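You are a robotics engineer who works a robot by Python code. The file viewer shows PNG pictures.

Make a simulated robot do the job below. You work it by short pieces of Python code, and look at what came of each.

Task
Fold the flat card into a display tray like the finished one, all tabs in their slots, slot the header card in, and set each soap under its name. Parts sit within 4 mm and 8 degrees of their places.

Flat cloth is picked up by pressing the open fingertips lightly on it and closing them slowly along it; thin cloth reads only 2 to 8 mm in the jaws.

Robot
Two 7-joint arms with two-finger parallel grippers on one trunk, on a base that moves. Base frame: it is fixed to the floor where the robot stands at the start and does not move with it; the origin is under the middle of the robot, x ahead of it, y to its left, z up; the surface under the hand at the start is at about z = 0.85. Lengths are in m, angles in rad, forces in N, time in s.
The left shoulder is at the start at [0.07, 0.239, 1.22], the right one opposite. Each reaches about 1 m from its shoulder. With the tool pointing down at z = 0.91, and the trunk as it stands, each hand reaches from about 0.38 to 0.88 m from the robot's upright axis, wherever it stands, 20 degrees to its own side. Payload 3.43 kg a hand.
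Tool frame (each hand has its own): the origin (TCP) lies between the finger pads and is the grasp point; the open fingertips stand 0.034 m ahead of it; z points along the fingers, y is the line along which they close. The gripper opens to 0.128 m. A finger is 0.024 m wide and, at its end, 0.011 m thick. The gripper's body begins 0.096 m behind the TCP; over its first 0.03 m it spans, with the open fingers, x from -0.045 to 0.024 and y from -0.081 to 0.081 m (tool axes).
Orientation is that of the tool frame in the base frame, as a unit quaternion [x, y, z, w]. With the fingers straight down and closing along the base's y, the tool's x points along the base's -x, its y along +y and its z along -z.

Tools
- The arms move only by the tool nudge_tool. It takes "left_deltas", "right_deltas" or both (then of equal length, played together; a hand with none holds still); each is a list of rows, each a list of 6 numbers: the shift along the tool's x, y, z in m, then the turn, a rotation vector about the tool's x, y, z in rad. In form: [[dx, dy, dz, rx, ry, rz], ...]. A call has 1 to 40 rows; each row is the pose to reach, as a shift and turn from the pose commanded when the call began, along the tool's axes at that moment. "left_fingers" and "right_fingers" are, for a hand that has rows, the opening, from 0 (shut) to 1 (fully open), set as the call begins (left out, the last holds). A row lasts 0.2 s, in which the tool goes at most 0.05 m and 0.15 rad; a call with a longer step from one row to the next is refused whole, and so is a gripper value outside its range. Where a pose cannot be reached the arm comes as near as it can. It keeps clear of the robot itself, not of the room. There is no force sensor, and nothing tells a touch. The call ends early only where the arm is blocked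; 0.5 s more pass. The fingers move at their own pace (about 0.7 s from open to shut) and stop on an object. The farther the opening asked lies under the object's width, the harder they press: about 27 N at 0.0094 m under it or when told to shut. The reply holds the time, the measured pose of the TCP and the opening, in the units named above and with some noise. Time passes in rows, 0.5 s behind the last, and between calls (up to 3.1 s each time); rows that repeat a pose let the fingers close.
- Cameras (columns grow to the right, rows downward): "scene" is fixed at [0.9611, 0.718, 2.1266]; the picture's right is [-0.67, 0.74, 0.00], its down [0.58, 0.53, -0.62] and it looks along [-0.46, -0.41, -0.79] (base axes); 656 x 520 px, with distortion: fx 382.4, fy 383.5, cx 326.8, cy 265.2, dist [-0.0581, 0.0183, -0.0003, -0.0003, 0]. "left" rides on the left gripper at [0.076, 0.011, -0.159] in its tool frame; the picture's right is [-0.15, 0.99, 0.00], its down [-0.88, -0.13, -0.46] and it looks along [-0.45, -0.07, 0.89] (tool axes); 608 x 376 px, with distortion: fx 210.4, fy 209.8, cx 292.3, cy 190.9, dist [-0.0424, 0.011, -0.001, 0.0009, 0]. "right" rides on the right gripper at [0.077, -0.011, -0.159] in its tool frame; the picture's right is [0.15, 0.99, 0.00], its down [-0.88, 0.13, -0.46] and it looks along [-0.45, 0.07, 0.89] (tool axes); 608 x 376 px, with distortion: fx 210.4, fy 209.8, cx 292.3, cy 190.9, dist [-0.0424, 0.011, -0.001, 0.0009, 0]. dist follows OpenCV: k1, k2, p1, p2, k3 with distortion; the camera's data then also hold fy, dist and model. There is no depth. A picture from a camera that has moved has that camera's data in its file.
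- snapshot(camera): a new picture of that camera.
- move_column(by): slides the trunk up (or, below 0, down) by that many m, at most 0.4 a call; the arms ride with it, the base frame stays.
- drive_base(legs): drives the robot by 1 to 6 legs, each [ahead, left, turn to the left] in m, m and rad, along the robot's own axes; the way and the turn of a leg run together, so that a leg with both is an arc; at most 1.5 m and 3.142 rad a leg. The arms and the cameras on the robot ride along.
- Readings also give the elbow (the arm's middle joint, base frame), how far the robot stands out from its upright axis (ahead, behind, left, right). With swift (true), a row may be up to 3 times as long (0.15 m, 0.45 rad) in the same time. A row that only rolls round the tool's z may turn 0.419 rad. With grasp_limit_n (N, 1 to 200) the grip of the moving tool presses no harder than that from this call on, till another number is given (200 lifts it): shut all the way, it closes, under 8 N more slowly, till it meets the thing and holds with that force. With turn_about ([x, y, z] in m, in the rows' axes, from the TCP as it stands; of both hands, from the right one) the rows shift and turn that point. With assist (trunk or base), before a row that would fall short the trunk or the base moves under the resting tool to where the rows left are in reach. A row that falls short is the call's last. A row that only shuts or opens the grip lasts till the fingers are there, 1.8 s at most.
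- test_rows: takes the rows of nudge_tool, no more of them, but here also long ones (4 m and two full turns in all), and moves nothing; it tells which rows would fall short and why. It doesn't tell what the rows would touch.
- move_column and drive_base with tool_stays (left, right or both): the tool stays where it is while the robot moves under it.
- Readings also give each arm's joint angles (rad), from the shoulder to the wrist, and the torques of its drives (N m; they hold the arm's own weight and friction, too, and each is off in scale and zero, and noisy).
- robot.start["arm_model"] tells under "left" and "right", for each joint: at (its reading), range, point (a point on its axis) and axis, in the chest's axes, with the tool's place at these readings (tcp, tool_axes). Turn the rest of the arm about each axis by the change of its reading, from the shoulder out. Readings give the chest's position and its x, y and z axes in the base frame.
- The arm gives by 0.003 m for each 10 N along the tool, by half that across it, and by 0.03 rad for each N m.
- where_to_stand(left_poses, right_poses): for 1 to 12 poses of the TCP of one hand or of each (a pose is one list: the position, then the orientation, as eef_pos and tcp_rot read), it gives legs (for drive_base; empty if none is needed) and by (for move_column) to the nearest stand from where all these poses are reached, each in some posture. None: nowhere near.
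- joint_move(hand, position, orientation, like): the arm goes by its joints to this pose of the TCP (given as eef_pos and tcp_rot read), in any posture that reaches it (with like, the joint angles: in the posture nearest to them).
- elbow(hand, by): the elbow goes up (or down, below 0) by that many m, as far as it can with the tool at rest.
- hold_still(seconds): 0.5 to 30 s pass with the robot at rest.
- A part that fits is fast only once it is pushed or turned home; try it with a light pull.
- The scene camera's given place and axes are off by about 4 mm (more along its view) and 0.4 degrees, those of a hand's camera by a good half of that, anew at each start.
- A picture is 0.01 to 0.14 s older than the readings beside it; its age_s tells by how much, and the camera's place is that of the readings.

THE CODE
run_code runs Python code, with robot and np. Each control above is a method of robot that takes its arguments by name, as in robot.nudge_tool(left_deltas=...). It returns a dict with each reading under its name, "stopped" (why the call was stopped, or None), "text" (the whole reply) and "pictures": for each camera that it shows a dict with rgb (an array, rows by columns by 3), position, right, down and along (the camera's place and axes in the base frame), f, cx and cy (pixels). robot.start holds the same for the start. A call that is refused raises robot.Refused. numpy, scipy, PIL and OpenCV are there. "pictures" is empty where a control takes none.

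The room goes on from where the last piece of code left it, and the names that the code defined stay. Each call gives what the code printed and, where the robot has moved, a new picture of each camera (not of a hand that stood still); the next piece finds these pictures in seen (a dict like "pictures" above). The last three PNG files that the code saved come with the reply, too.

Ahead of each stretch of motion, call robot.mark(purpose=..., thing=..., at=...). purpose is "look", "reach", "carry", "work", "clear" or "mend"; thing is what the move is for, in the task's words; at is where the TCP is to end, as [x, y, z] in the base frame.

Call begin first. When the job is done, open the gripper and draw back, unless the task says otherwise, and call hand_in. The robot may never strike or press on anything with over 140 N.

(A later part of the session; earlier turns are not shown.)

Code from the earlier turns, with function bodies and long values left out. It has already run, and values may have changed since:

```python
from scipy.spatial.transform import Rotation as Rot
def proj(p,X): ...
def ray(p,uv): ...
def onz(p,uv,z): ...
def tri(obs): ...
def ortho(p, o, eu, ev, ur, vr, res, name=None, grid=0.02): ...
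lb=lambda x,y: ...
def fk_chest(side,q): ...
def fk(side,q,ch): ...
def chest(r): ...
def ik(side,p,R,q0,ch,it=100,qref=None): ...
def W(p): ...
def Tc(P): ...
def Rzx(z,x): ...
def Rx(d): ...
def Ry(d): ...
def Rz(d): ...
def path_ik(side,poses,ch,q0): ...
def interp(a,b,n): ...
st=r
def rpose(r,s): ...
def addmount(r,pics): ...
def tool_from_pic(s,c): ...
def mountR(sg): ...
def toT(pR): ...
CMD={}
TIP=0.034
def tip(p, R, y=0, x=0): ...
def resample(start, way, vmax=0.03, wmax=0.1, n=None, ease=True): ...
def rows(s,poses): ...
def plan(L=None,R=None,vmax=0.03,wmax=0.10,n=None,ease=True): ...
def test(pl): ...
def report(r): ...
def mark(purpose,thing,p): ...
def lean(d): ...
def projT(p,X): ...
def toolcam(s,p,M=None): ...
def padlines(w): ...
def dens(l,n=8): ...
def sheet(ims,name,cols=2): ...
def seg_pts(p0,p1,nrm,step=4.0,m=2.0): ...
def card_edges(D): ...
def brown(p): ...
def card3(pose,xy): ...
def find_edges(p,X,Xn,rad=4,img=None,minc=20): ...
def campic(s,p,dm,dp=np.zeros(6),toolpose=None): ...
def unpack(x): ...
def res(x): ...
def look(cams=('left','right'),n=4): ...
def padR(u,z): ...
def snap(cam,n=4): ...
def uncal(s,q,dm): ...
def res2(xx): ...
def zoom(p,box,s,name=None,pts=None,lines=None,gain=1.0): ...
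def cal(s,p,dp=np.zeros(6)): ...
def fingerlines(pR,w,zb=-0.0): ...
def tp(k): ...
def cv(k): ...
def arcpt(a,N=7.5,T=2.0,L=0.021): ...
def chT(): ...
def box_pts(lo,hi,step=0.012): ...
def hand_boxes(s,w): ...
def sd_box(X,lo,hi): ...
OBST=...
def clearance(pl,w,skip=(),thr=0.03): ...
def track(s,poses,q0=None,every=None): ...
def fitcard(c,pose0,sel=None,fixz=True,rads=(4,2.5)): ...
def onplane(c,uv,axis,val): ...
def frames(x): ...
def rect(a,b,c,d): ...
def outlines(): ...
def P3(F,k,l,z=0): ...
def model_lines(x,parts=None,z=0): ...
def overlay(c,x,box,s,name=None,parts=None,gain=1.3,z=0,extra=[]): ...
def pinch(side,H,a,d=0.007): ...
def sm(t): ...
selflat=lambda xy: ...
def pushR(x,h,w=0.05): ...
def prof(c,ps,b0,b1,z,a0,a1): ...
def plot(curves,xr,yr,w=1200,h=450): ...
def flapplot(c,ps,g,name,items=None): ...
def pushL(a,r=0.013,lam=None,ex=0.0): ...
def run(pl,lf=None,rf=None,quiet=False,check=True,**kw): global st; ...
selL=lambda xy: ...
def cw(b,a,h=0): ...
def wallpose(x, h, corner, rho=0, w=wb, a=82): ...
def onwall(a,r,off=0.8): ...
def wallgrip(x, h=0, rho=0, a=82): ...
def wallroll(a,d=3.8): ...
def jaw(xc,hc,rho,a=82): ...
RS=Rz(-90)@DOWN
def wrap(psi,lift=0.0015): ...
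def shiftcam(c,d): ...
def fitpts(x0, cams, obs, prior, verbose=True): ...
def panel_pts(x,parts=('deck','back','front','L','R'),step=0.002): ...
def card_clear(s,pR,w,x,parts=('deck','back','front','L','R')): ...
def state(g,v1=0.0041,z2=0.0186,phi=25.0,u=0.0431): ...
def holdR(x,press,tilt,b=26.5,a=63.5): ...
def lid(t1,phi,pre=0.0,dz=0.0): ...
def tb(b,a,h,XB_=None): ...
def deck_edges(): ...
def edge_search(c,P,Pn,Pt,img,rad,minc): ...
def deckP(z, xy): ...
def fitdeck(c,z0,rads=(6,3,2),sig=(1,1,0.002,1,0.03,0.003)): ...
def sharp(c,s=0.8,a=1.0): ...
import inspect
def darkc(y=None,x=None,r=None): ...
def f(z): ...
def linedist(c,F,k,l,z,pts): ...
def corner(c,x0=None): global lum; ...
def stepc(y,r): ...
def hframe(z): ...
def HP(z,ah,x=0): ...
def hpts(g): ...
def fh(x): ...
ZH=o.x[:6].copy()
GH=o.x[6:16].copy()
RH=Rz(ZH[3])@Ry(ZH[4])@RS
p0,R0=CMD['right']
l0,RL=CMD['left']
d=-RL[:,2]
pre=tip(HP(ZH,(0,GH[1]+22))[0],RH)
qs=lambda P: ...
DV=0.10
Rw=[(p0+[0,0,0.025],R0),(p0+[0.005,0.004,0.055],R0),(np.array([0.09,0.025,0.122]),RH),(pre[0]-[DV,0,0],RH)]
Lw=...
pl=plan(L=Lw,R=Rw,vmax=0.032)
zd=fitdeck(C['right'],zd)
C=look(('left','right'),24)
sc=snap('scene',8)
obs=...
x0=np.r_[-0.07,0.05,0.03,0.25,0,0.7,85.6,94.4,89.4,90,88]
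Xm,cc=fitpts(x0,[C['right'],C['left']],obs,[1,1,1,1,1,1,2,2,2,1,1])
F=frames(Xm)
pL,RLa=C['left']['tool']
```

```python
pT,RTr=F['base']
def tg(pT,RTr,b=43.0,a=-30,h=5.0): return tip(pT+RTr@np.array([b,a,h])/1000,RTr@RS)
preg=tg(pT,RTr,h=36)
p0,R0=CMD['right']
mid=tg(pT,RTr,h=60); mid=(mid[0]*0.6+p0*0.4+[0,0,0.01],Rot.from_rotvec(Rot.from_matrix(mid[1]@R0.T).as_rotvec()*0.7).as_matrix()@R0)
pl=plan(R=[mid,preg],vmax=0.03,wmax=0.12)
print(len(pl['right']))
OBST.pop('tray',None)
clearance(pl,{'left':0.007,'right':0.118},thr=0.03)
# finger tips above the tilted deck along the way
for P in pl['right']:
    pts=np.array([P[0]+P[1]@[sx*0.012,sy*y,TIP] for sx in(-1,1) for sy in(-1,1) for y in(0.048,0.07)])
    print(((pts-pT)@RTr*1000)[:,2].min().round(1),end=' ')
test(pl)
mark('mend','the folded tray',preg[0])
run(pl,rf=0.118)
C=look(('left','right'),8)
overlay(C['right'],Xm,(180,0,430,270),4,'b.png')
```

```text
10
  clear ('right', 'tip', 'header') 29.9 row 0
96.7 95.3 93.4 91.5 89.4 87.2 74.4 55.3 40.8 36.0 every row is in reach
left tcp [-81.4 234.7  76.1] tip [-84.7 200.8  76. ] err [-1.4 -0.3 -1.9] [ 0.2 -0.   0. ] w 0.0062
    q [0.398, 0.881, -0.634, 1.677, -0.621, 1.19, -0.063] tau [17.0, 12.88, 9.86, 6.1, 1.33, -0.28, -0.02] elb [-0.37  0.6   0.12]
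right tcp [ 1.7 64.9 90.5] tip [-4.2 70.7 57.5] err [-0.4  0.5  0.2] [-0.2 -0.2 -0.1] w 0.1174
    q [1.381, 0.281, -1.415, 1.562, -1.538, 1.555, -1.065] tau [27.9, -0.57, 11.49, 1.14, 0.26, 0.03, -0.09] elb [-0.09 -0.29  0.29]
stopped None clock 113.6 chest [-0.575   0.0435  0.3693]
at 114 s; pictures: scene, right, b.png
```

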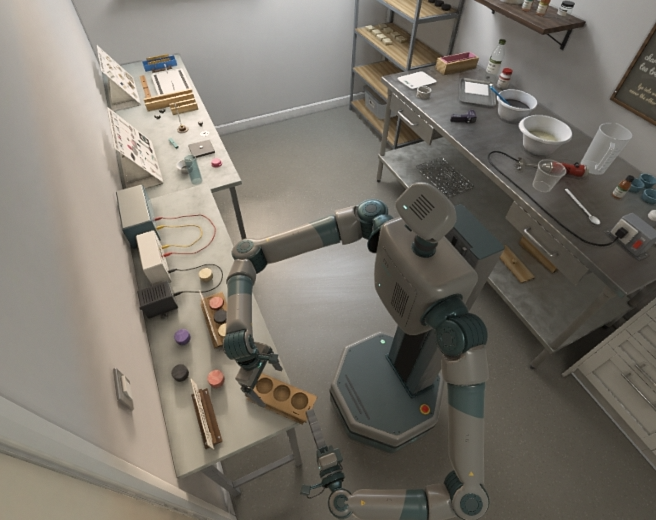

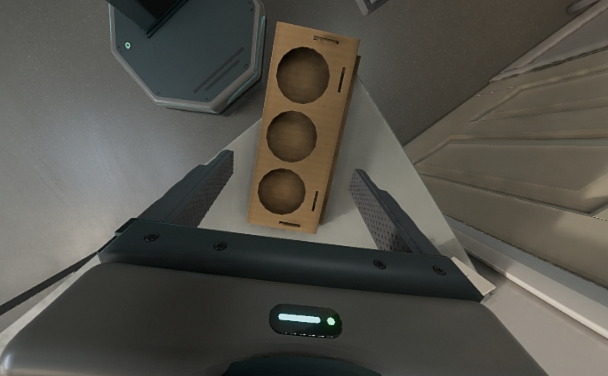

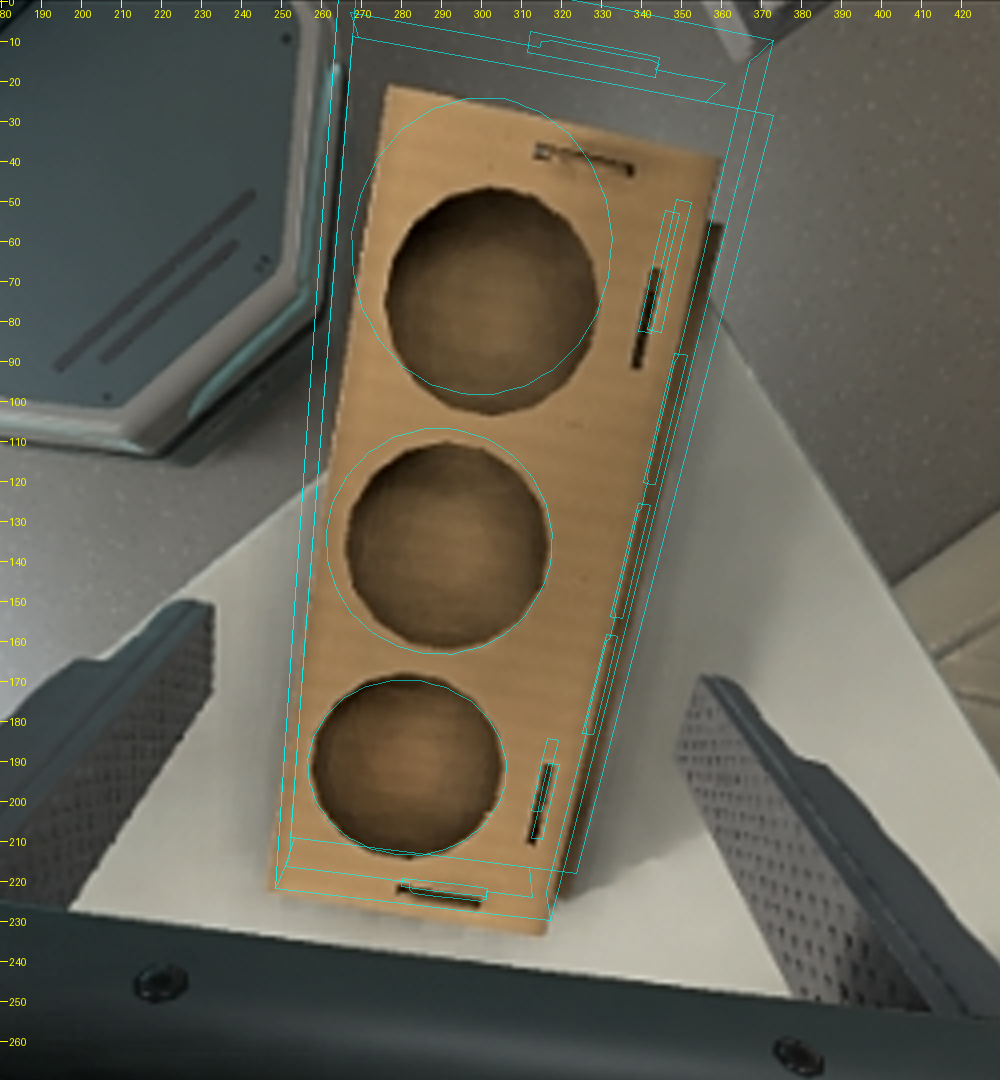

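```python
C=look(('left','right'),16); V6=C
obs=[(0,'deck',(0.6,113.2),-0.8,(276.5,20.8)),(0,'deck',(-89,113.2),-0.8,(359.8,39.3)),(0,'deck',(-89,-113.2),-0.8,(315.7,233.6)),(0,'deck',(0.6,-113.2),-0.8,(246.6,222)),(0,'base',(95.8,104.9),0.8,(360.4,55.5)),(0,'base',(95.8,-104.9),0.8,(321.2,222))]
x0=np.r_[-0.06,0.07,0.0011,0,0,0.75,85.6,94.4,89.4,90,88]
Xm,cc=fitpts(x0,[C['right']],obs,[1,1,0.001,0.01,0.01,1,3,3,2,1,1])
F=frames(Xm); pd,Rd=F['deck']
zd=fitdeck(C['right'],np.r_[pd[:2],pd[2]+0.0008,Xm[5],0,0])
print('base corners',P3(F,'base',[(0,104.9),(95.8,104.9),(95.8,-104.9),(0,-104.9)],-0.8).round(4),P3(F,'base',[(45,0)],8))
overlay(C['right'],Xm,(220,0,400,250),4,'b.png')
overlay(C['left'],Xm,(170,0,300,200),5,'a.png',gain=1.6)
zoom(C['left'],(170,0,300,200),5,'c.png',gain=1.6)
```

```text
x [-0.0583  0.0686  0.001   0.0087  0.0023  0.722  84.7996 94.9331 89.4    90.     88.    ] 
sd [0.0011 0.0011 0.0008 0.0089 0.0086 0.003  1.6144 1.4788 2.     1.     1.    ] 
res [ 0.2 -0.2  0.  -0.2  0.1 -0.3 -0.  -0.2 -0.5  0.2  0.1  1.2]
deck 218 [-59.4  67.4  20.1] [41.32  0.29  0.07] 0.11
base corners [[-0.1276  0.1473  0.0011]
 [-0.0557  0.2106  0.0012]
 [ 0.0829  0.0532 -0.0007]
 [ 0.011  -0.0101 -0.0008]] [[-0.0245  0.0983  0.009 ]]
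at 114 s; pictures: b.png, a.png, c.png
```

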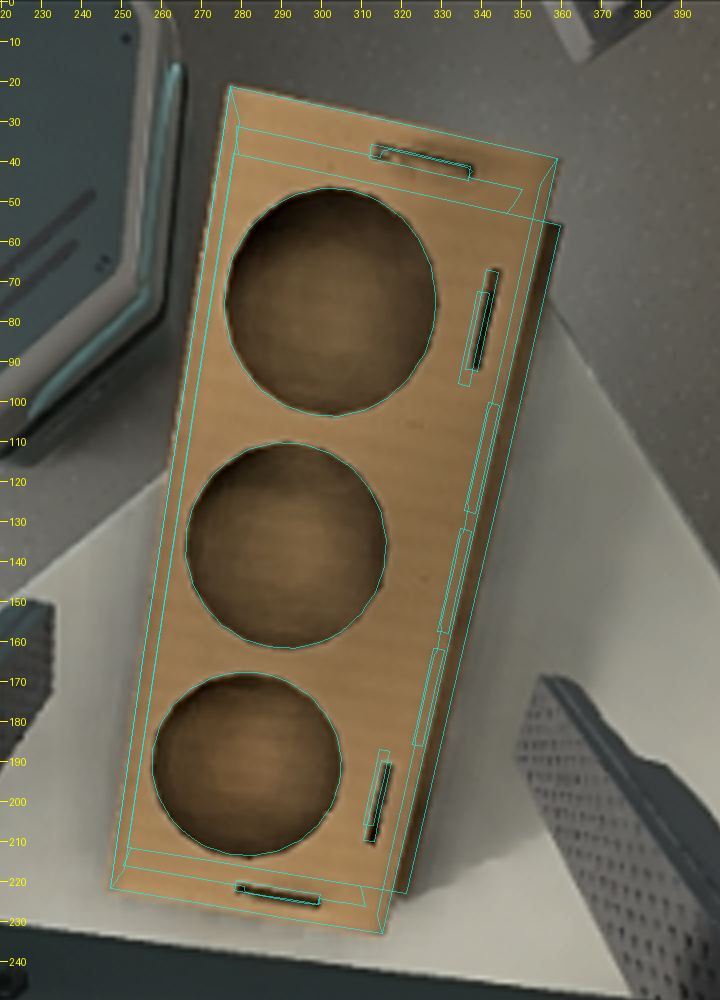

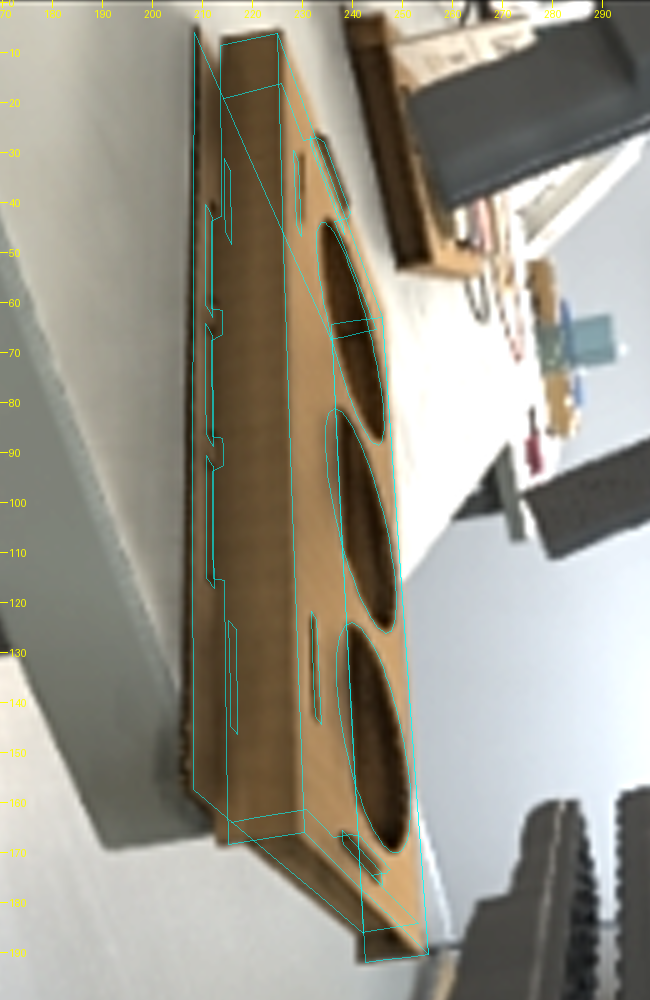

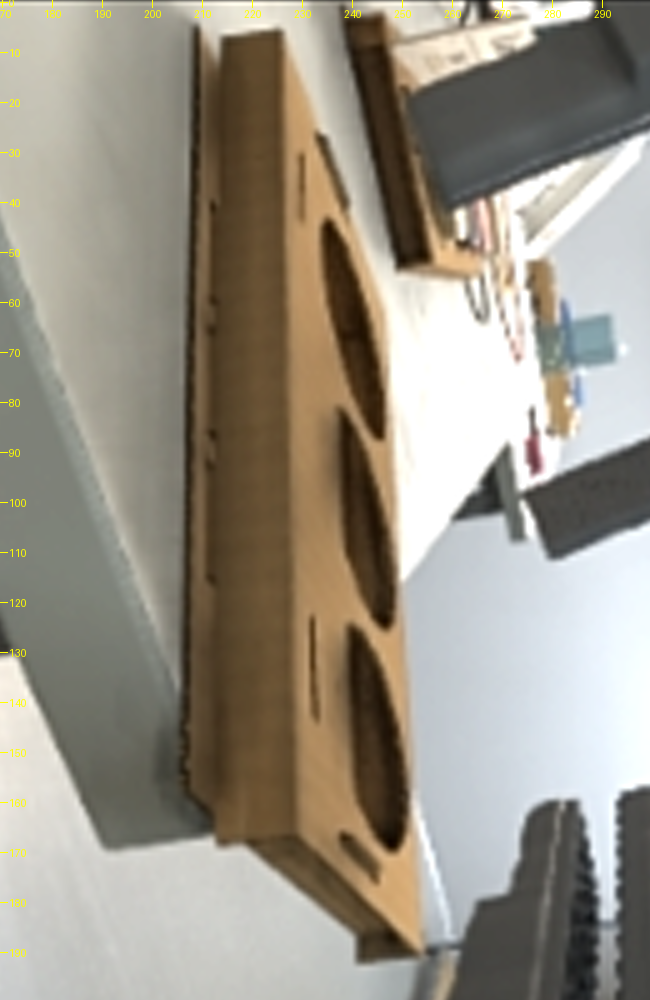

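```python
yaw=np.degrees(zd[3]); RTr=Rz(yaw); pD=np.array([zd[0],zd[1],0.0])   # deck's front crease, on the bench plane
def tg2(pD,yaw,a=-28,z=5.0): return tip(pD+Rz(yaw)@np.array([44.15,a,z])/1000,Rz(yaw)@RS)
g1=tg2(pD,yaw,z=30); g0=tg2(pD,yaw,z=5.0)
pl=plan(R=[g1,g0],vmax=0.02,wmax=0.09)
print(len(pl['right'])); clearance(pl,{'left':0.007,'right':0.108},thr=0.02)
mark('mend','the folded tray',g0[0])
run(pl,rf=0.108)
run({'right':[CMD['right']]},rf=0.085)
C=look(('right',),8)
zd2=fitdeck(C['right'],zd)
```

```text
7
  clear ('right', 'tip', 'table') 4.7 row 6
left tcp [-81.5 234.5  76.2] tip [-84.7 200.7  76.1] err [-1.5 -0.5 -1.8] [ 0.2 -0.   0. ] w 0.0062
    q [0.398, 0.881, -0.634, 1.677, -0.623, 1.189, -0.063] tau [16.89, 13.13, 10.22, 5.65, 1.36, -0.22, -0.14] elb [-0.37  0.6   0.12]
right tcp [-9.3 75.8 39.8] tip [-9.3 75.6  5.8] err [-1.5  0.2  0.8] [-0.2  0.2  0.2] w 0.1087
    q [1.381, 0.202, -1.56, 1.635, -1.759, 1.557, -0.866] tau [26.58, -1.16, 9.94, 1.54, -0.04, 0.16, -0.05] elb [-0.09 -0.26  0.29]
stopped None clock 115.4 chest [-0.575   0.0437  0.3693]
left tcp [-81.5 234.6  76.1] tip [-84.8 200.8  76. ] err [-1.5 -0.4 -1.9] [ 0.2 -0.   0. ] w 0.0062
    q [0.398, 0.881, -0.634, 1.677, -0.623, 1.189, -0.063] tau [16.44, 13.13, 10.06, 6.0, 1.29, -0.18, -0.02] elb [-0.37  0.6   0.12]
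right tcp [-8.7 75.8 39.7] tip [-8.8 75.6  5.7] err [-0.9  0.2  0.7] [-0.3  0.2  0.2] w 0.0897
    q [1.382, 0.202, -1.56, 1.632, -1.759, 1.557, -0.867] tau [27.4, -2.43, 10.23, 0.99, 0.09, 0.35, -0.19] elb [-0.09 -0.25  0.29]
stopped None clock 115.9 chest [-0.575   0.0437  0.3693]
deck 161 [-59.5  66.6  19.4] [41.15 -0.2   0.09] 0.14
at 116 s; pictures: scene, right
```

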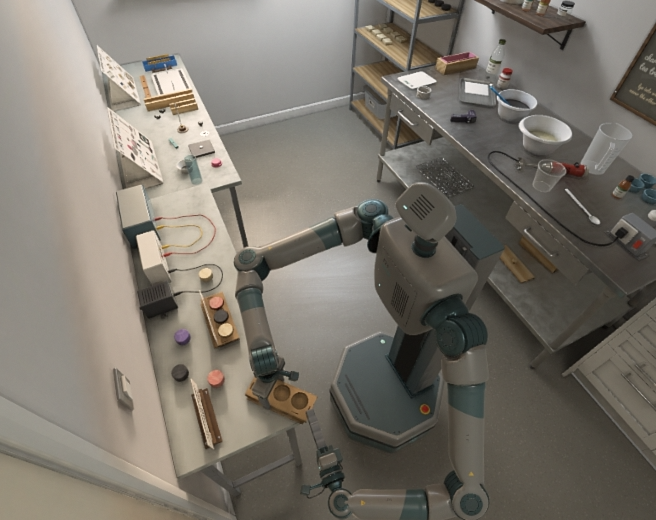

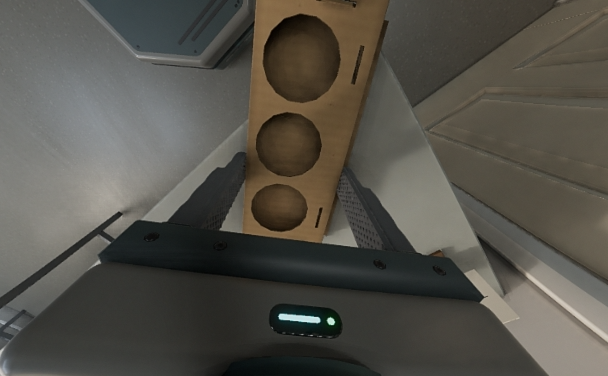

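```python
pD1=np.array([0.002,0.026,0.0])
def mixg(s,z): 
    a=tg2(pD,yaw,z=z); b=tg2(pD1,0,z=z); return a[0]*(1-s)+b[0]*s, Rz(yaw*(1-s))@RS
pl=plan(R=[mixg(0.02,9),mixg(0.15,12),mixg(0.5,13),mixg(0.88,11),mixg(1,7),mixg(1,4.3)],vmax=0.02,wmax=0.09)
print(len(pl['right'])); clearance(pl,{'left':0.007,'right':0.09},thr=0.02)
mark('mend','the folded tray',pl['right'][-1][0])
run(pl)
C=look(('right',),8)
zd=fitdeck(C['right'],np.r_[pD1[:2],0.0195,0,0,0])
```

```text
12
  clear ('right', 'tip', 'table') 4.0 row 11
  clear ('right', 'fin', 'clay') 18.2 row 11
left tcp [-81.8 234.8  76.2] tip [-85.1 201.   76.1] err [-1.8 -0.2 -1.8] [ 0.2 -0.   0. ] w 0.0062
    q [0.396, 0.881, -0.634, 1.676, -0.621, 1.19, -0.065] tau [17.27, 12.63, 9.79, 5.76, 1.29, -0.24, -0.07] elb [-0.37  0.6   0.12]
right tcp [45.7 -1.2 39.9] tip [45.7 -1.3  5.9] err [-0.5  0.8  1.6] [-0.2 -0.   0.2] w 0.0897
    q [1.363, 0.332, -1.506, 1.56, -1.77, 1.564, -0.354] tau [25.57, -0.19, 9.05, 0.47, 0.01, 0.32, 0.04] elb [-0.1  -0.31  0.29]
stopped None clock 118.8 chest [-0.575   0.0429  0.3699]
deck 159 [ 1.4 25.4 19.3] [-0.04  0.3   0.02] 0.14
at 119 s; pictures: scene, right
```

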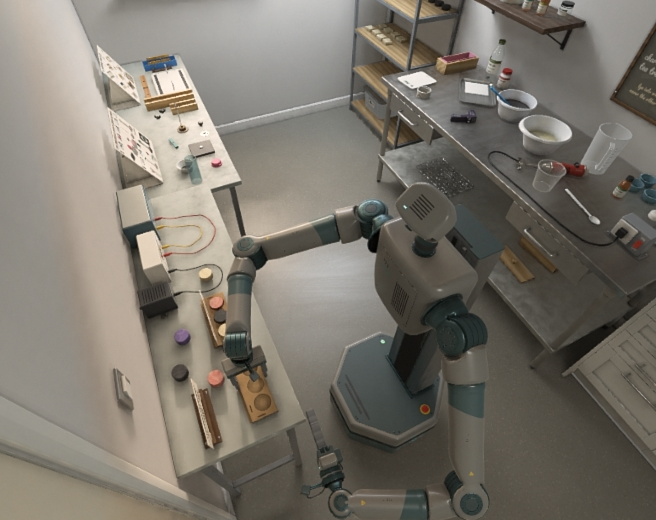

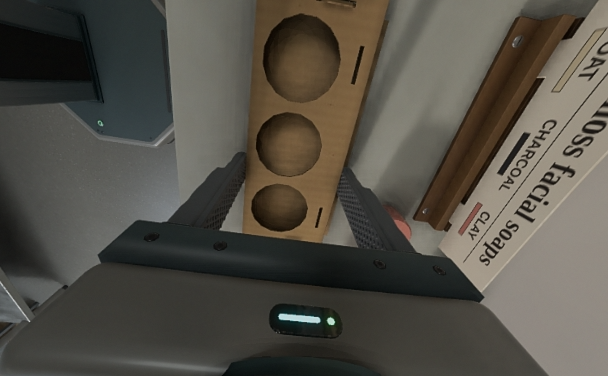

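```python
p0,R0=CMD['right']
Rw=[(p0+[0,0,0.025],R0),(p0+[0.005,0.004,0.055],R0),(np.array([0.085,0.025,0.122]),RH),(pre[0]-[DV,0,0],RH)]
mark('clear','the folded tray',Rw[-1][0])
run({'right':[CMD['right']]},rf=0.104,quiet=True); print(st['right_width'])
assert st['right_width']>0.101
pl=plan(R=Rw,vmax=0.035)
run(pl)
C=look(('right','left'),8); V7=C
zd=fitdeck(C['right'],zd)
```

```text
0.1037
left tcp [-81.6 234.3  76.3] tip [-84.9 200.4  76.2] err [-1.6 -0.7 -1.7] [ 0.2 -0.   0. ] w 0.0062
    q [0.398, 0.883, -0.634, 1.679, -0.623, 1.189, -0.063] tau [16.75, 13.33, 9.9, 5.81, 1.4, -0.14, -0.07] elb [-0.37  0.6   0.12]
right tcp [130.6  54.8 138.4] tip [128.7  54.6 104.5] err [0.4 1.1 0.1] [-0.4 -0.1  0.2] w 0.1037
    q [1.52, 0.082, -1.443, 1.052, -1.635, 1.684, -0.595] tau [30.71, -1.13, 9.05, 1.29, -0.08, 0.17, 0.01] elb [-0.08 -0.2   0.35]
stopped None clock 121.7 chest [-0.5751  0.0436  0.3698]
deck 166 [ 2.2 24.8 18.5] [-0.15  0.99  0.03] 0.09
at 122 s; pictures: scene, right
```

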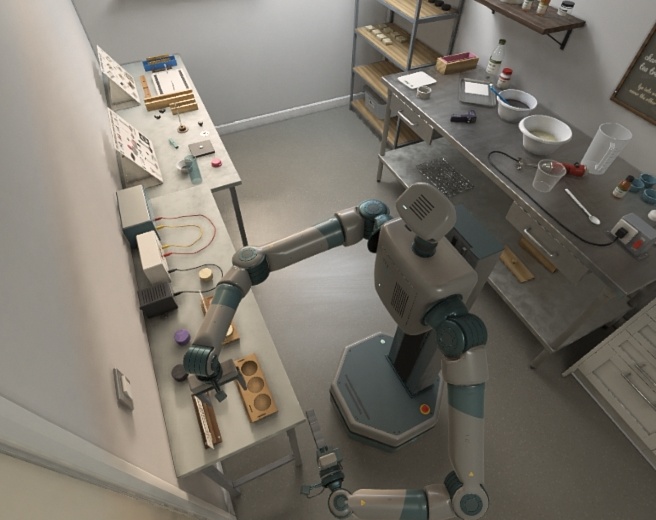

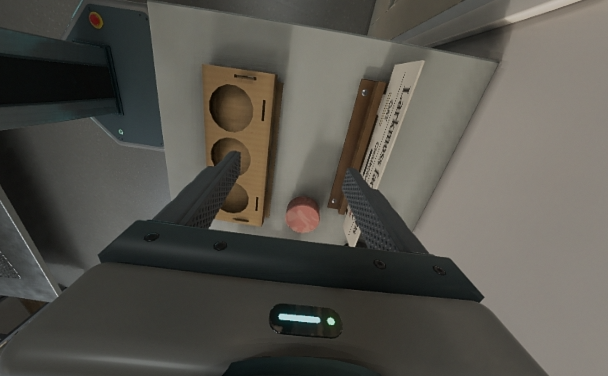

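```python
key=[k for k in st if 'heading' in k][0]; b0=np.array(st[key]); 
T0={s:C[s]['tool'] for s in ('left','right')}
mark('reach','the header card',pre[0])
st=robot.drive_base(legs=[[DV,0,0]])
b1=np.array(st[key]); print(b0,b1,st['stopped'])
dyaw=np.degrees(b1[2]-b0[2]); c0=Tc([b0[0],b0[1],0.85]); c1=Tc([b1[0],b1[1],0.85]); print(c0,c1,dyaw)
for s in CMD: CMD[s]=(c1+Rz(dyaw)@(CMD[s][0]-c0),Rz(dyaw)@CMD[s][1])
report(st)
C=look(('right','left'),12); V8=C
print({s:(C[s]['tool'][0]-CMD[s][0]).round(4) for s in C})
def hlines(z,g=None,tl=18):
    Wh,Hh,ti,to=(GH if g is None else g)[:4]
    o=[(Wh,0),(Wh,Hh),(-Wh,Hh),(-Wh,0),(-to,0),(-to,-tl),(-ti,-tl),(-ti,0),(ti,0),(ti,-tl),(to,-tl),(to,0),(Wh,0)]
    return [np.vstack([np.linspace(a,b,8) for a,b in zip(HP(z,o)[:-1],HP(z,o)[1:])])]
zoom(C['right'],(230,20,400,250),4,'b.png',lines=[projT(C['right'],l) for l in hlines(ZH)])
```

```text
[ 0.1928  0.4779 -0.385 ] [ 0.2941  0.4407 -0.388 ] None
[-0.5817  0.0431  0.    ] [-0.4739  0.0466  0.    ] -0.17188733853924712
left tcp [ 22.9 236.3  75.6] tip [ 19.6 202.4  75.6] err [-5.6 -0.7 -2.4] [0.1 0.  0.1] w 0.0062
    q [0.394, 0.887, -0.632, 1.686, -0.621, 1.187, -0.063] tau [15.87, 13.74, 10.09, 6.56, 1.4, -0.2, -0.05] elb [-0.27  0.6   0.12]
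right tcp [234.7  54.6 136.3] tip [232.6  54.6 102.4] err [-3.4 -0.4 -2. ] [-0.1  0.2  0.4] w 0.1037
    q [1.522, 0.087, -1.442, 1.063, -1.632, 1.686, -0.588] tau [31.05, -0.54, 9.43, 0.79, 0.19, 0.35, 0.04] elb [ 0.02 -0.2   0.35]
stopped None clock 122.8 chest [-0.467   0.0446  0.37  ]
{'right': array([-0.005 ,  0.0008, -0.0014]), 'left': array([-0.0055, -0.0025, -0.0021])}
at 123 s; pictures: scene, right, left, b.png
```

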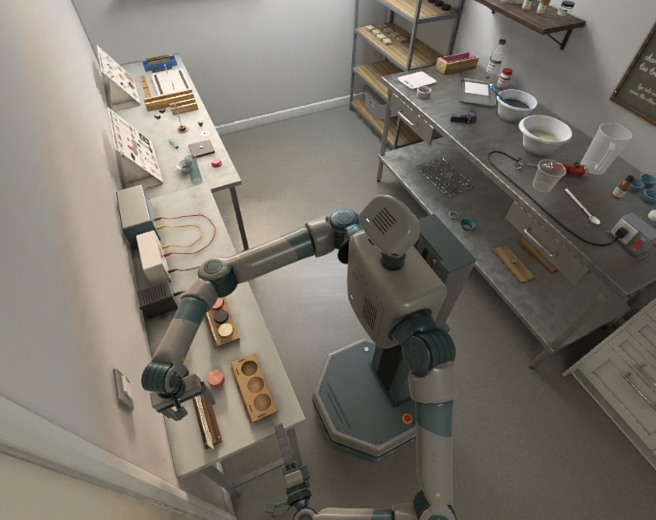

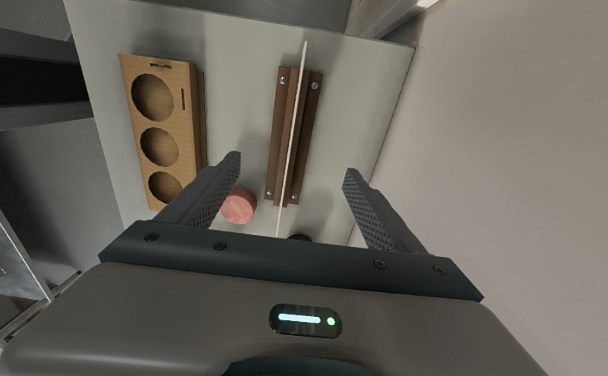

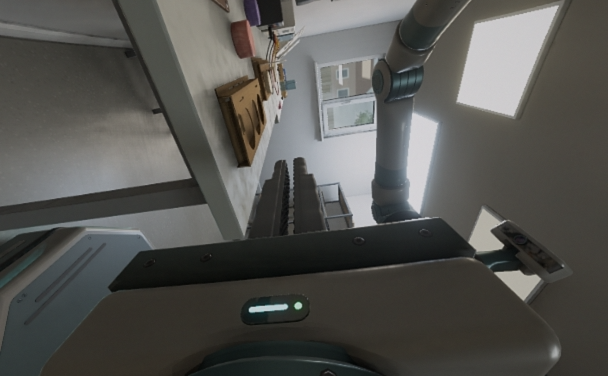

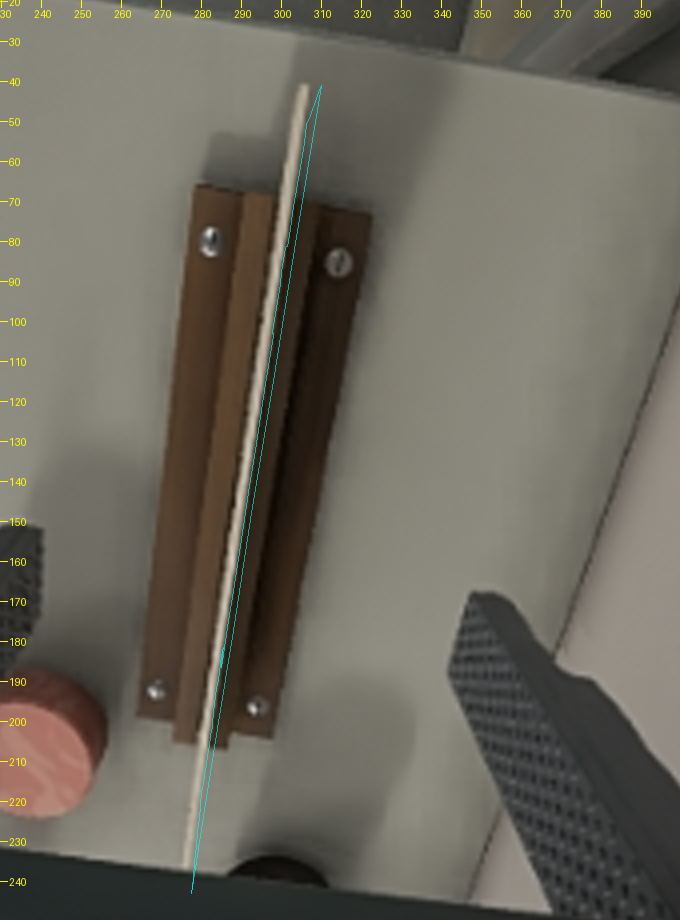

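```python
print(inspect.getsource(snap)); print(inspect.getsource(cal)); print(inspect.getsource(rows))
Cs=[look(('right','left'),8) for i in range(3)]
for s in ('right','left'):
    print(s,[c_[s]['tool'][0].round(4) for c_ in Cs],[np.degrees(Rot.from_matrix(c_[s]['tool'][1]@CMD[s][1].T).as_rotvec()).round(2) for c_ in Cs])
C=Cs[0]
zd3=fitdeck(C['right'],zd)
c=C['right']; lum=c['rgb'].astype(float).mean(2)
# centre of the bright top edge
top=[]
for y in range(44,236,8):
    xc=306-(y-42)*(306-276.5)/(236-42); x0=int(xc)-4; v=lum[y,x0:x0+9]; w=np.clip(v-0.5*(v.max()+max(v[0],v[-1])),0,None); top.append((x0+(w*np.arange(9)).sum()/w.sum(),y))
Xt=np.array([onplane(c,p,2,0.0825) for p in top]); print(np.polyfit(Xt[:,1]-0.0537,Xt[:,0],1), onplane(c,(305.8,40.6),2,0.0825), HP(ZH,(113.4,59.3)),HP(ZH,(0,59.3)))
```

```text
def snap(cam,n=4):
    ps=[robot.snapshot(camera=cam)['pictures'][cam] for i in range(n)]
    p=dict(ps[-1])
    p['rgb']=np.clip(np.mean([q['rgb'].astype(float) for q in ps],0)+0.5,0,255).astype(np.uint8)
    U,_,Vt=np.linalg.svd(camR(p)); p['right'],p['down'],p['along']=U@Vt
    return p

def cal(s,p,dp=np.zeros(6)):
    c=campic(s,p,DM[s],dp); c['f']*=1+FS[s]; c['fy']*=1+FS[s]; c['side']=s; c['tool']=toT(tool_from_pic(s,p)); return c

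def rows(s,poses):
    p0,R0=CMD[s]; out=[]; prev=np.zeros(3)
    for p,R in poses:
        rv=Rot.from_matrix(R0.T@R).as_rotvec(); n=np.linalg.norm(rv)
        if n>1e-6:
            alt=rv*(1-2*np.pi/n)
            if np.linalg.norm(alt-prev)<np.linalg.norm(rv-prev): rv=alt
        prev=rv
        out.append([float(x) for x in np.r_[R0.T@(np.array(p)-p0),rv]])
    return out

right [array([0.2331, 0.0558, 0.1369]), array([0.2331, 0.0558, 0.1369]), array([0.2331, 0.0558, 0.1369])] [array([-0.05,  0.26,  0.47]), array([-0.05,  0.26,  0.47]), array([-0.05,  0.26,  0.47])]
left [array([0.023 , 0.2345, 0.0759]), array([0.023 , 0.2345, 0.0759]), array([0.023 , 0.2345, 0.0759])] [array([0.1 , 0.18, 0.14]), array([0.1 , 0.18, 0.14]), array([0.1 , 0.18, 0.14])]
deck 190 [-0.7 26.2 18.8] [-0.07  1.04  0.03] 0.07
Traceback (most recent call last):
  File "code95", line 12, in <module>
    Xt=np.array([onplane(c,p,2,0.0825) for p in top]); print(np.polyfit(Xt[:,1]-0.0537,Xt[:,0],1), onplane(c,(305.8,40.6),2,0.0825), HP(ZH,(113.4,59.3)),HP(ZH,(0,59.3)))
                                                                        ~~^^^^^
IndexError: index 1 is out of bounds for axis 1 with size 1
at 123 s; pictures: none, as the robot has not moved
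```

```python
Xt=onplane(c,np.array(top),2,0.0825); pf=np.polyfit(Xt[:,1]-0.055,Xt[:,0],1); print(pf,np.degrees(-pf[0]), onplane(c,(305.8,40.6),2,0.0825), HP(ZH,(113.4,59.3)),HP(ZH,(0,59.3)))
for s in ('right','left'): CMD[s]=(C[s]['tool'][0].copy(),C[s]['tool'][1].copy())
# holder rails
print(onplane(c,np.array([(278.3,65.3),(322.8,72.8),(263.6,199),(297.8,204.3)]),2,0.005))
print(onplane(c,np.array([(290.3,66.7),(297,68),(302.5,69),(309,70.3),(273,205),(286.5,207)]),2,0.020))
zoom(c,(265,30,335,110),12,'b.png',gain=1.6)
```

```text
[0.018  0.2233] -1.0309816611578764 [[0.2256 0.1669 0.0825]] [[0.2291 0.1671 0.0823]] [[0.227  0.0537 0.0824]]
[[ 0.1937  0.15    0.005 ]
 [ 0.249   0.1491  0.005 ]
 [ 0.1902 -0.0407  0.005 ]
 [ 0.2464 -0.0409  0.005 ]]
[[ 0.2098  0.1494  0.02  ]
 [ 0.2177  0.1491  0.02  ]
 [ 0.2242  0.149   0.02  ]
 [ 0.2318  0.1486  0.02  ]
 [ 0.2078 -0.0401  0.02  ]
 [ 0.2291 -0.04    0.02  ]]
at 123 s; pictures: b.png
```

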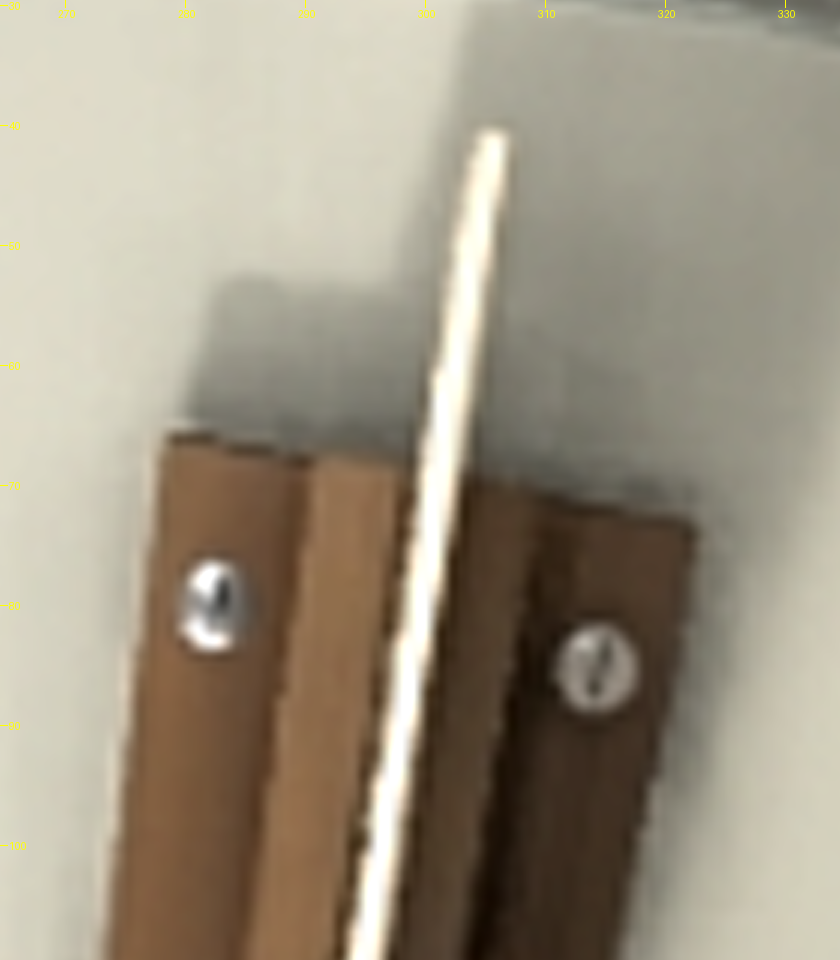

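```python
ZH=np.array([0.2199,0.054,0.0232,-1.03,3.3,0.0])
RH=Rz(ZH[3])@Ry(ZH[4])@RS; HG=GH[1]-31
a1=tip(HP(ZH,(0,GH[1]+5))[0],RH); gr=tip(HP(ZH,(0,HG))[0],RH)
pl=plan(R=[a1,gr],vmax=0.016)
print(len(pl['right']))
mark('reach','the header card',gr[0])
run(pl,rf=0.022)
C=look(('right',),8); V9=C
zoom(C['right'],(250,0,340,250),4,'b.png',lines=[projT(C['right'],l) for l in hlines(ZH)]+fingerlines(C['right'],st['right_width']) if False else [projT(C['right'],l) for l in hlines(ZH)])
```

```text
6
left tcp [ 19.4 235.2  77.8] tip [ 16.2 201.4  77.8] err [-3.6  0.7  1.9] [-0.1 -0.2  0. ] w 0.0062
    q [0.398, 0.883, -0.634, 1.679, -0.623, 1.189, -0.063] tau [16.76, 13.33, 10.15, 6.09, 1.36, -0.26, -0.05] elb [-0.27  0.6   0.11]
right tcp [222.3  52.4  85.7] tip [220.4  52.6  51.8] err [-1.2 -1.6  0.3] [ 0.3 -0.2 -0.3] w 0.0225
    q [1.45, 0.108, -1.47, 1.103, -1.67, 1.62, -0.564] tau [30.33, -0.86, 9.29, 1.43, -0.04, 0.21, 0.12] elb [ 0.02 -0.21  0.32]
stopped None clock 124.4 chest [-0.4737  0.0436  0.3695]
at 124 s; pictures: scene, right, b.png
```

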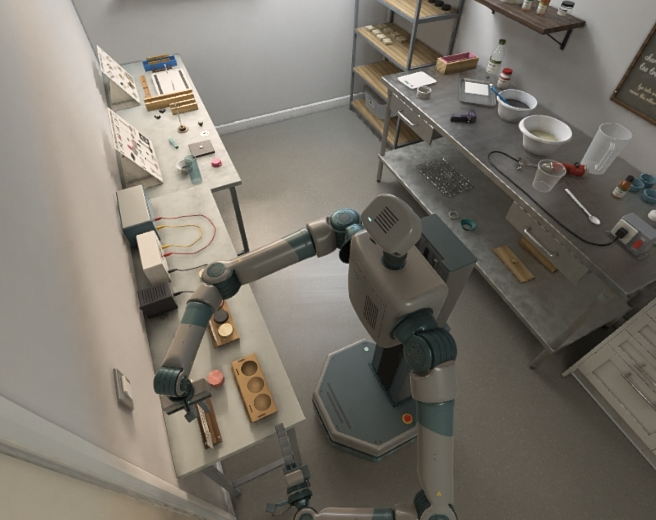

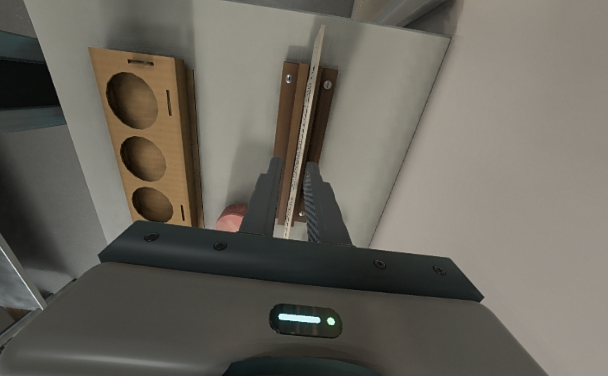

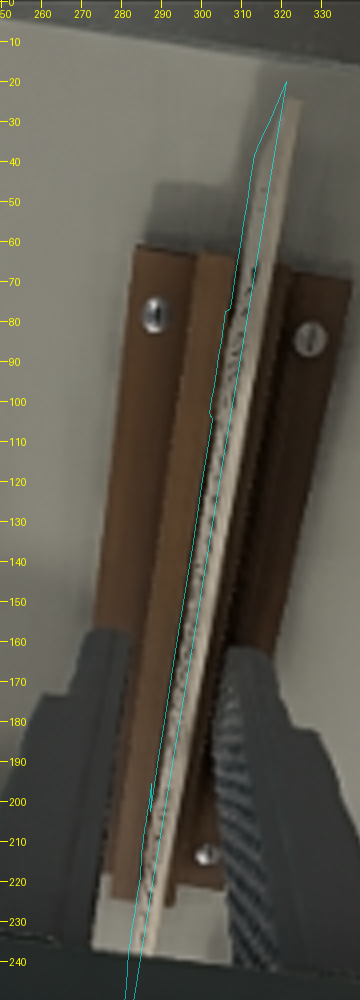

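```python
c=C['right']; pt,Rt=c['tool']
Xe=onplane(c,np.array([(323.6,24.3),(314.3,80),(301,160),(287.8,236)]),2,0.0825)
E=(Xe-pt)@Rt; print(E.round(4)); off=np.polyval(np.polyfit(E[:,0],E[:,1],1),0); print(off)
off=float(np.clip(off,-0.003,0.003))
mark('reach','the header card',CMD['right'][0])
g2=(CMD['right'][0]+RH[:,1]*off,RH)
run({'right':[g2,g2]},rf=0.0)
C=look(('right',),8)
zoom(C['right'],(250,0,340,250),4,'b.png')
```

```text
[[ 0.1134  0.0028  0.0042]
 [ 0.0807  0.0032  0.0041]
 [ 0.021   0.0038  0.0037]
 [-0.0594  0.0041  0.0033]]
0.0037350722483993084
left tcp [ 19.6 235.3  77.7] tip [ 16.3 201.4  77.7] err [-3.4  0.8  1.8] [-0.1 -0.2  0. ] w 0.0062
    q [0.398, 0.883, -0.634, 1.679, -0.623, 1.189, -0.063] tau [16.31, 13.67, 10.07, 6.83, 1.33, -0.21, 0.05] elb [-0.27  0.6   0.11]
right tcp [225.1  52.6  86.5] tip [223.2  52.7  52.6] err [-1.4 -1.3  1.3] [ 0.2 -0.1 -0.2] w 0.0011
    q [1.452, 0.101, -1.471, 1.086, -1.67, 1.618, -0.576] tau [30.62, -2.0, 8.89, 1.18, 0.24, 0.38, 0.06] elb [ 0.02 -0.21  0.32]
stopped None clock 125.0 chest [-0.4735  0.0437  0.3695]
at 125 s; pictures: scene, right, b.png
```

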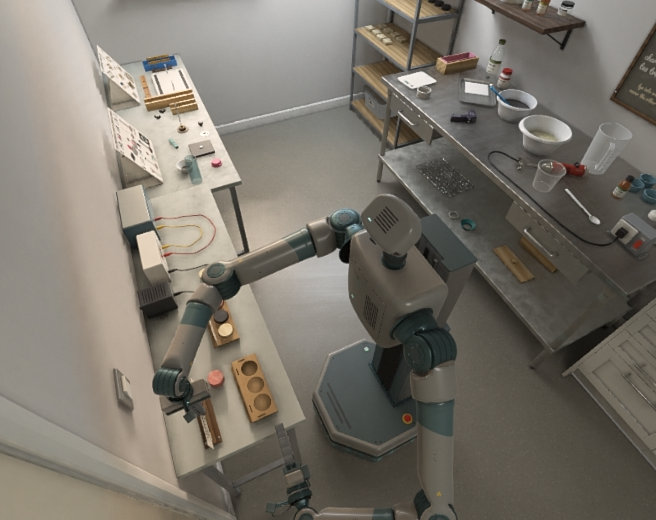

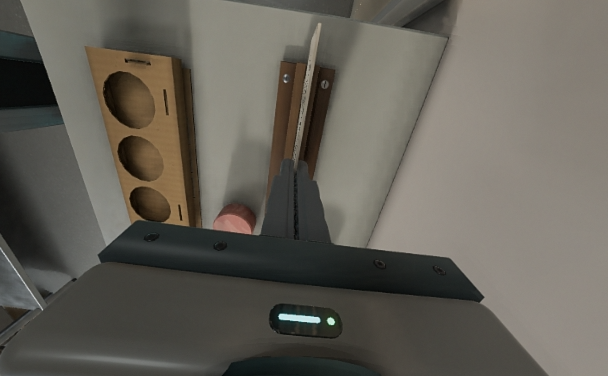

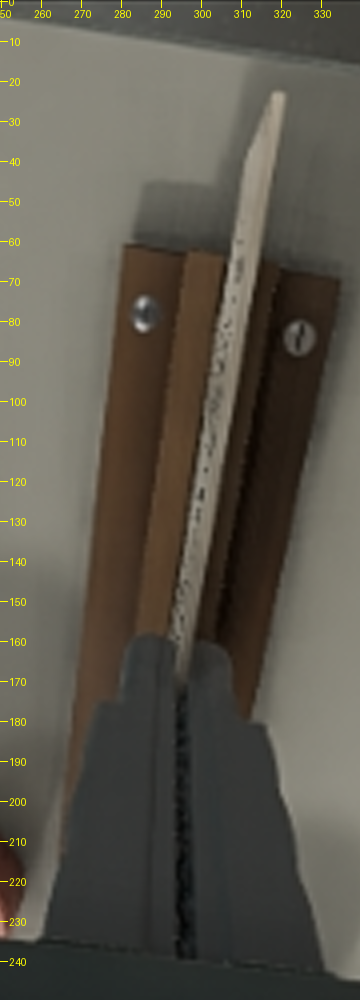

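```python
zd=fitdeck(C['right'],zd3)
p0,R0=CMD['right']; up=-R0[:,2]
TILT=-2.5
RI=Ry(TILT)@RS
hov=tip(np.array([0.0785,0.0255,0.0194])+Ry(TILT)@[0,0,(18+9+HG)/1000],RI)
Rw=[(p0+up*0.022,R0),(p0+up*0.040+[-0.012,-0.002,0],R0),(np.array([0.16,0.04,p0[2]+0.047]),Rz(-0.5)@RS),(hov[0]+[0.012,0.002,0.018],RI),hov]
pl=plan(R=Rw,vmax=0.025)
for P in pl['right']: print((P[0]+P[1]@[0,0,TIP+(HG+18)/1000]).round(3),end=' ')
mark('carry','the header card',hov[0])
run(pl)
C=look(('right','left'),16); V10=C
zoom(C['right'],(250,10,350,250),4.5,'b.png',gain=1.3)
zoom(C['left'],(205,40,305,175),8,'a.png',gain=1.5)
```

```text
deck 186 [ 0.8 24.5 19.6] [-0.06  1.04  0.01] 0.08
[0.222 0.054 0.01 ] [0.223 0.054 0.025] [0.212 0.052 0.045] [0.192 0.047 0.048] [0.172 0.043 0.05 ] [0.152 0.039 0.051] [0.131 0.035 0.05 ] [0.11  0.031 0.048] [0.089 0.027 0.045] [0.081 0.026 0.033] [0.078 0.026 0.028] left tcp [ 19.4 235.1  77.9] tip [ 16.2 201.3  77.9] err [-3.5  0.6  2. ] [-0.1 -0.2  0. ] w 0.0062
    q [0.398, 0.881, -0.634, 1.677, -0.621, 1.189, -0.063] tau [16.49, 12.95, 10.02, 6.21, 1.36, -0.24, -0.06] elb [-0.27  0.6   0.12]
right tcp [ 73.5  23.8 108. ] tip [75.2 23.7 74. ] err [-1.1 -1.7 -0.6] [-0.1 -0.3 -0. ] w 0.0011
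    q [1.447, 0.337, -1.477, 1.855, -1.723, 1.651, -0.068] tau [25.98, -0.74, 10.61, 0.39, -0.02, 0.15, -0.05] elb [ 0.   -0.31  0.32]
stopped None clock 127.6 chest [-0.4734  0.0421  0.3694]
at 128 s; pictures: scene, right, b.png, a.png
```

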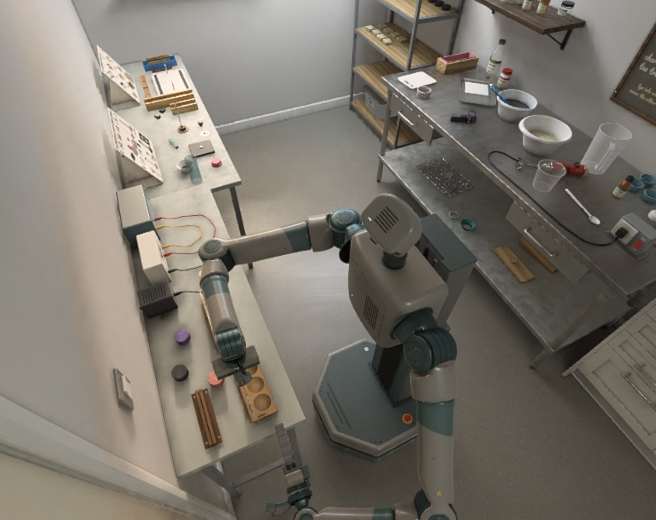

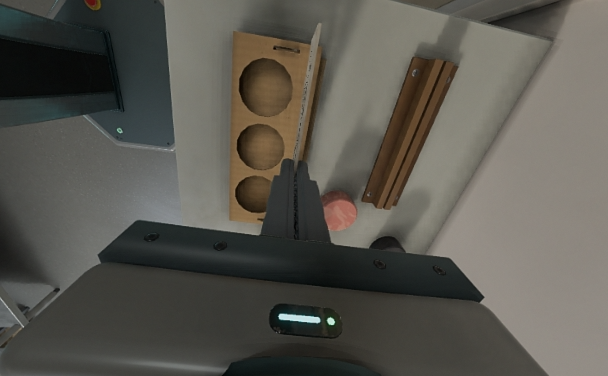

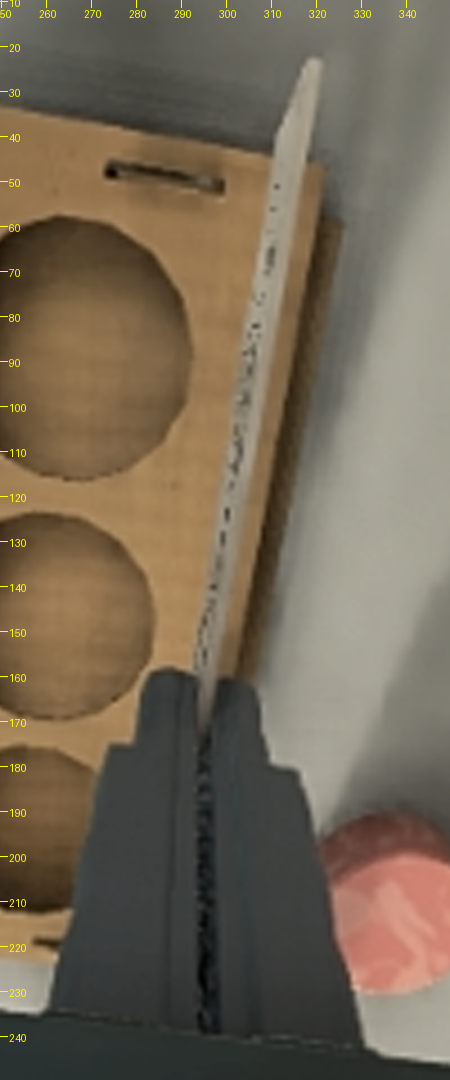

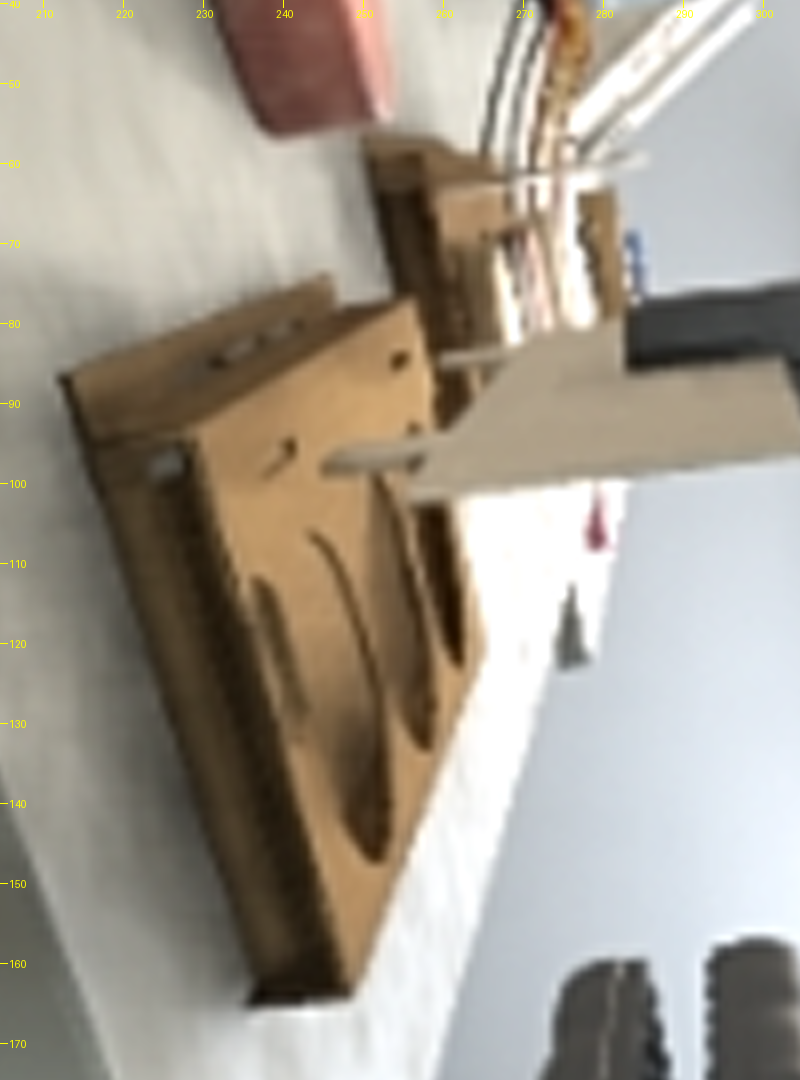

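```python
C=look(('right','left'),32); V10=C
zd=fitdeck(C['right'],zd)
zoom(C['right'],(295,15,335,110),11,'b.png',gain=1.5)
zoom(C['left'],(225,72,310,112),14,'a.png',gain=1.3)
print(C['right']['tool'],C['left']['tool'][0])
```

```text
deck 189 [ 2.4 25.8 19. ] [-0.1   1.06  0.05] 0.09
(array([0.0739, 0.0249, 0.1094]), array([[ 0.0001,  0.9987,  0.0512],
       [ 1.    ,  0.    , -0.0016],
       [-0.0016,  0.0512, -0.9987]])) [0.0204 0.2352 0.0772]
at 128 s; pictures: b.png, a.png
```

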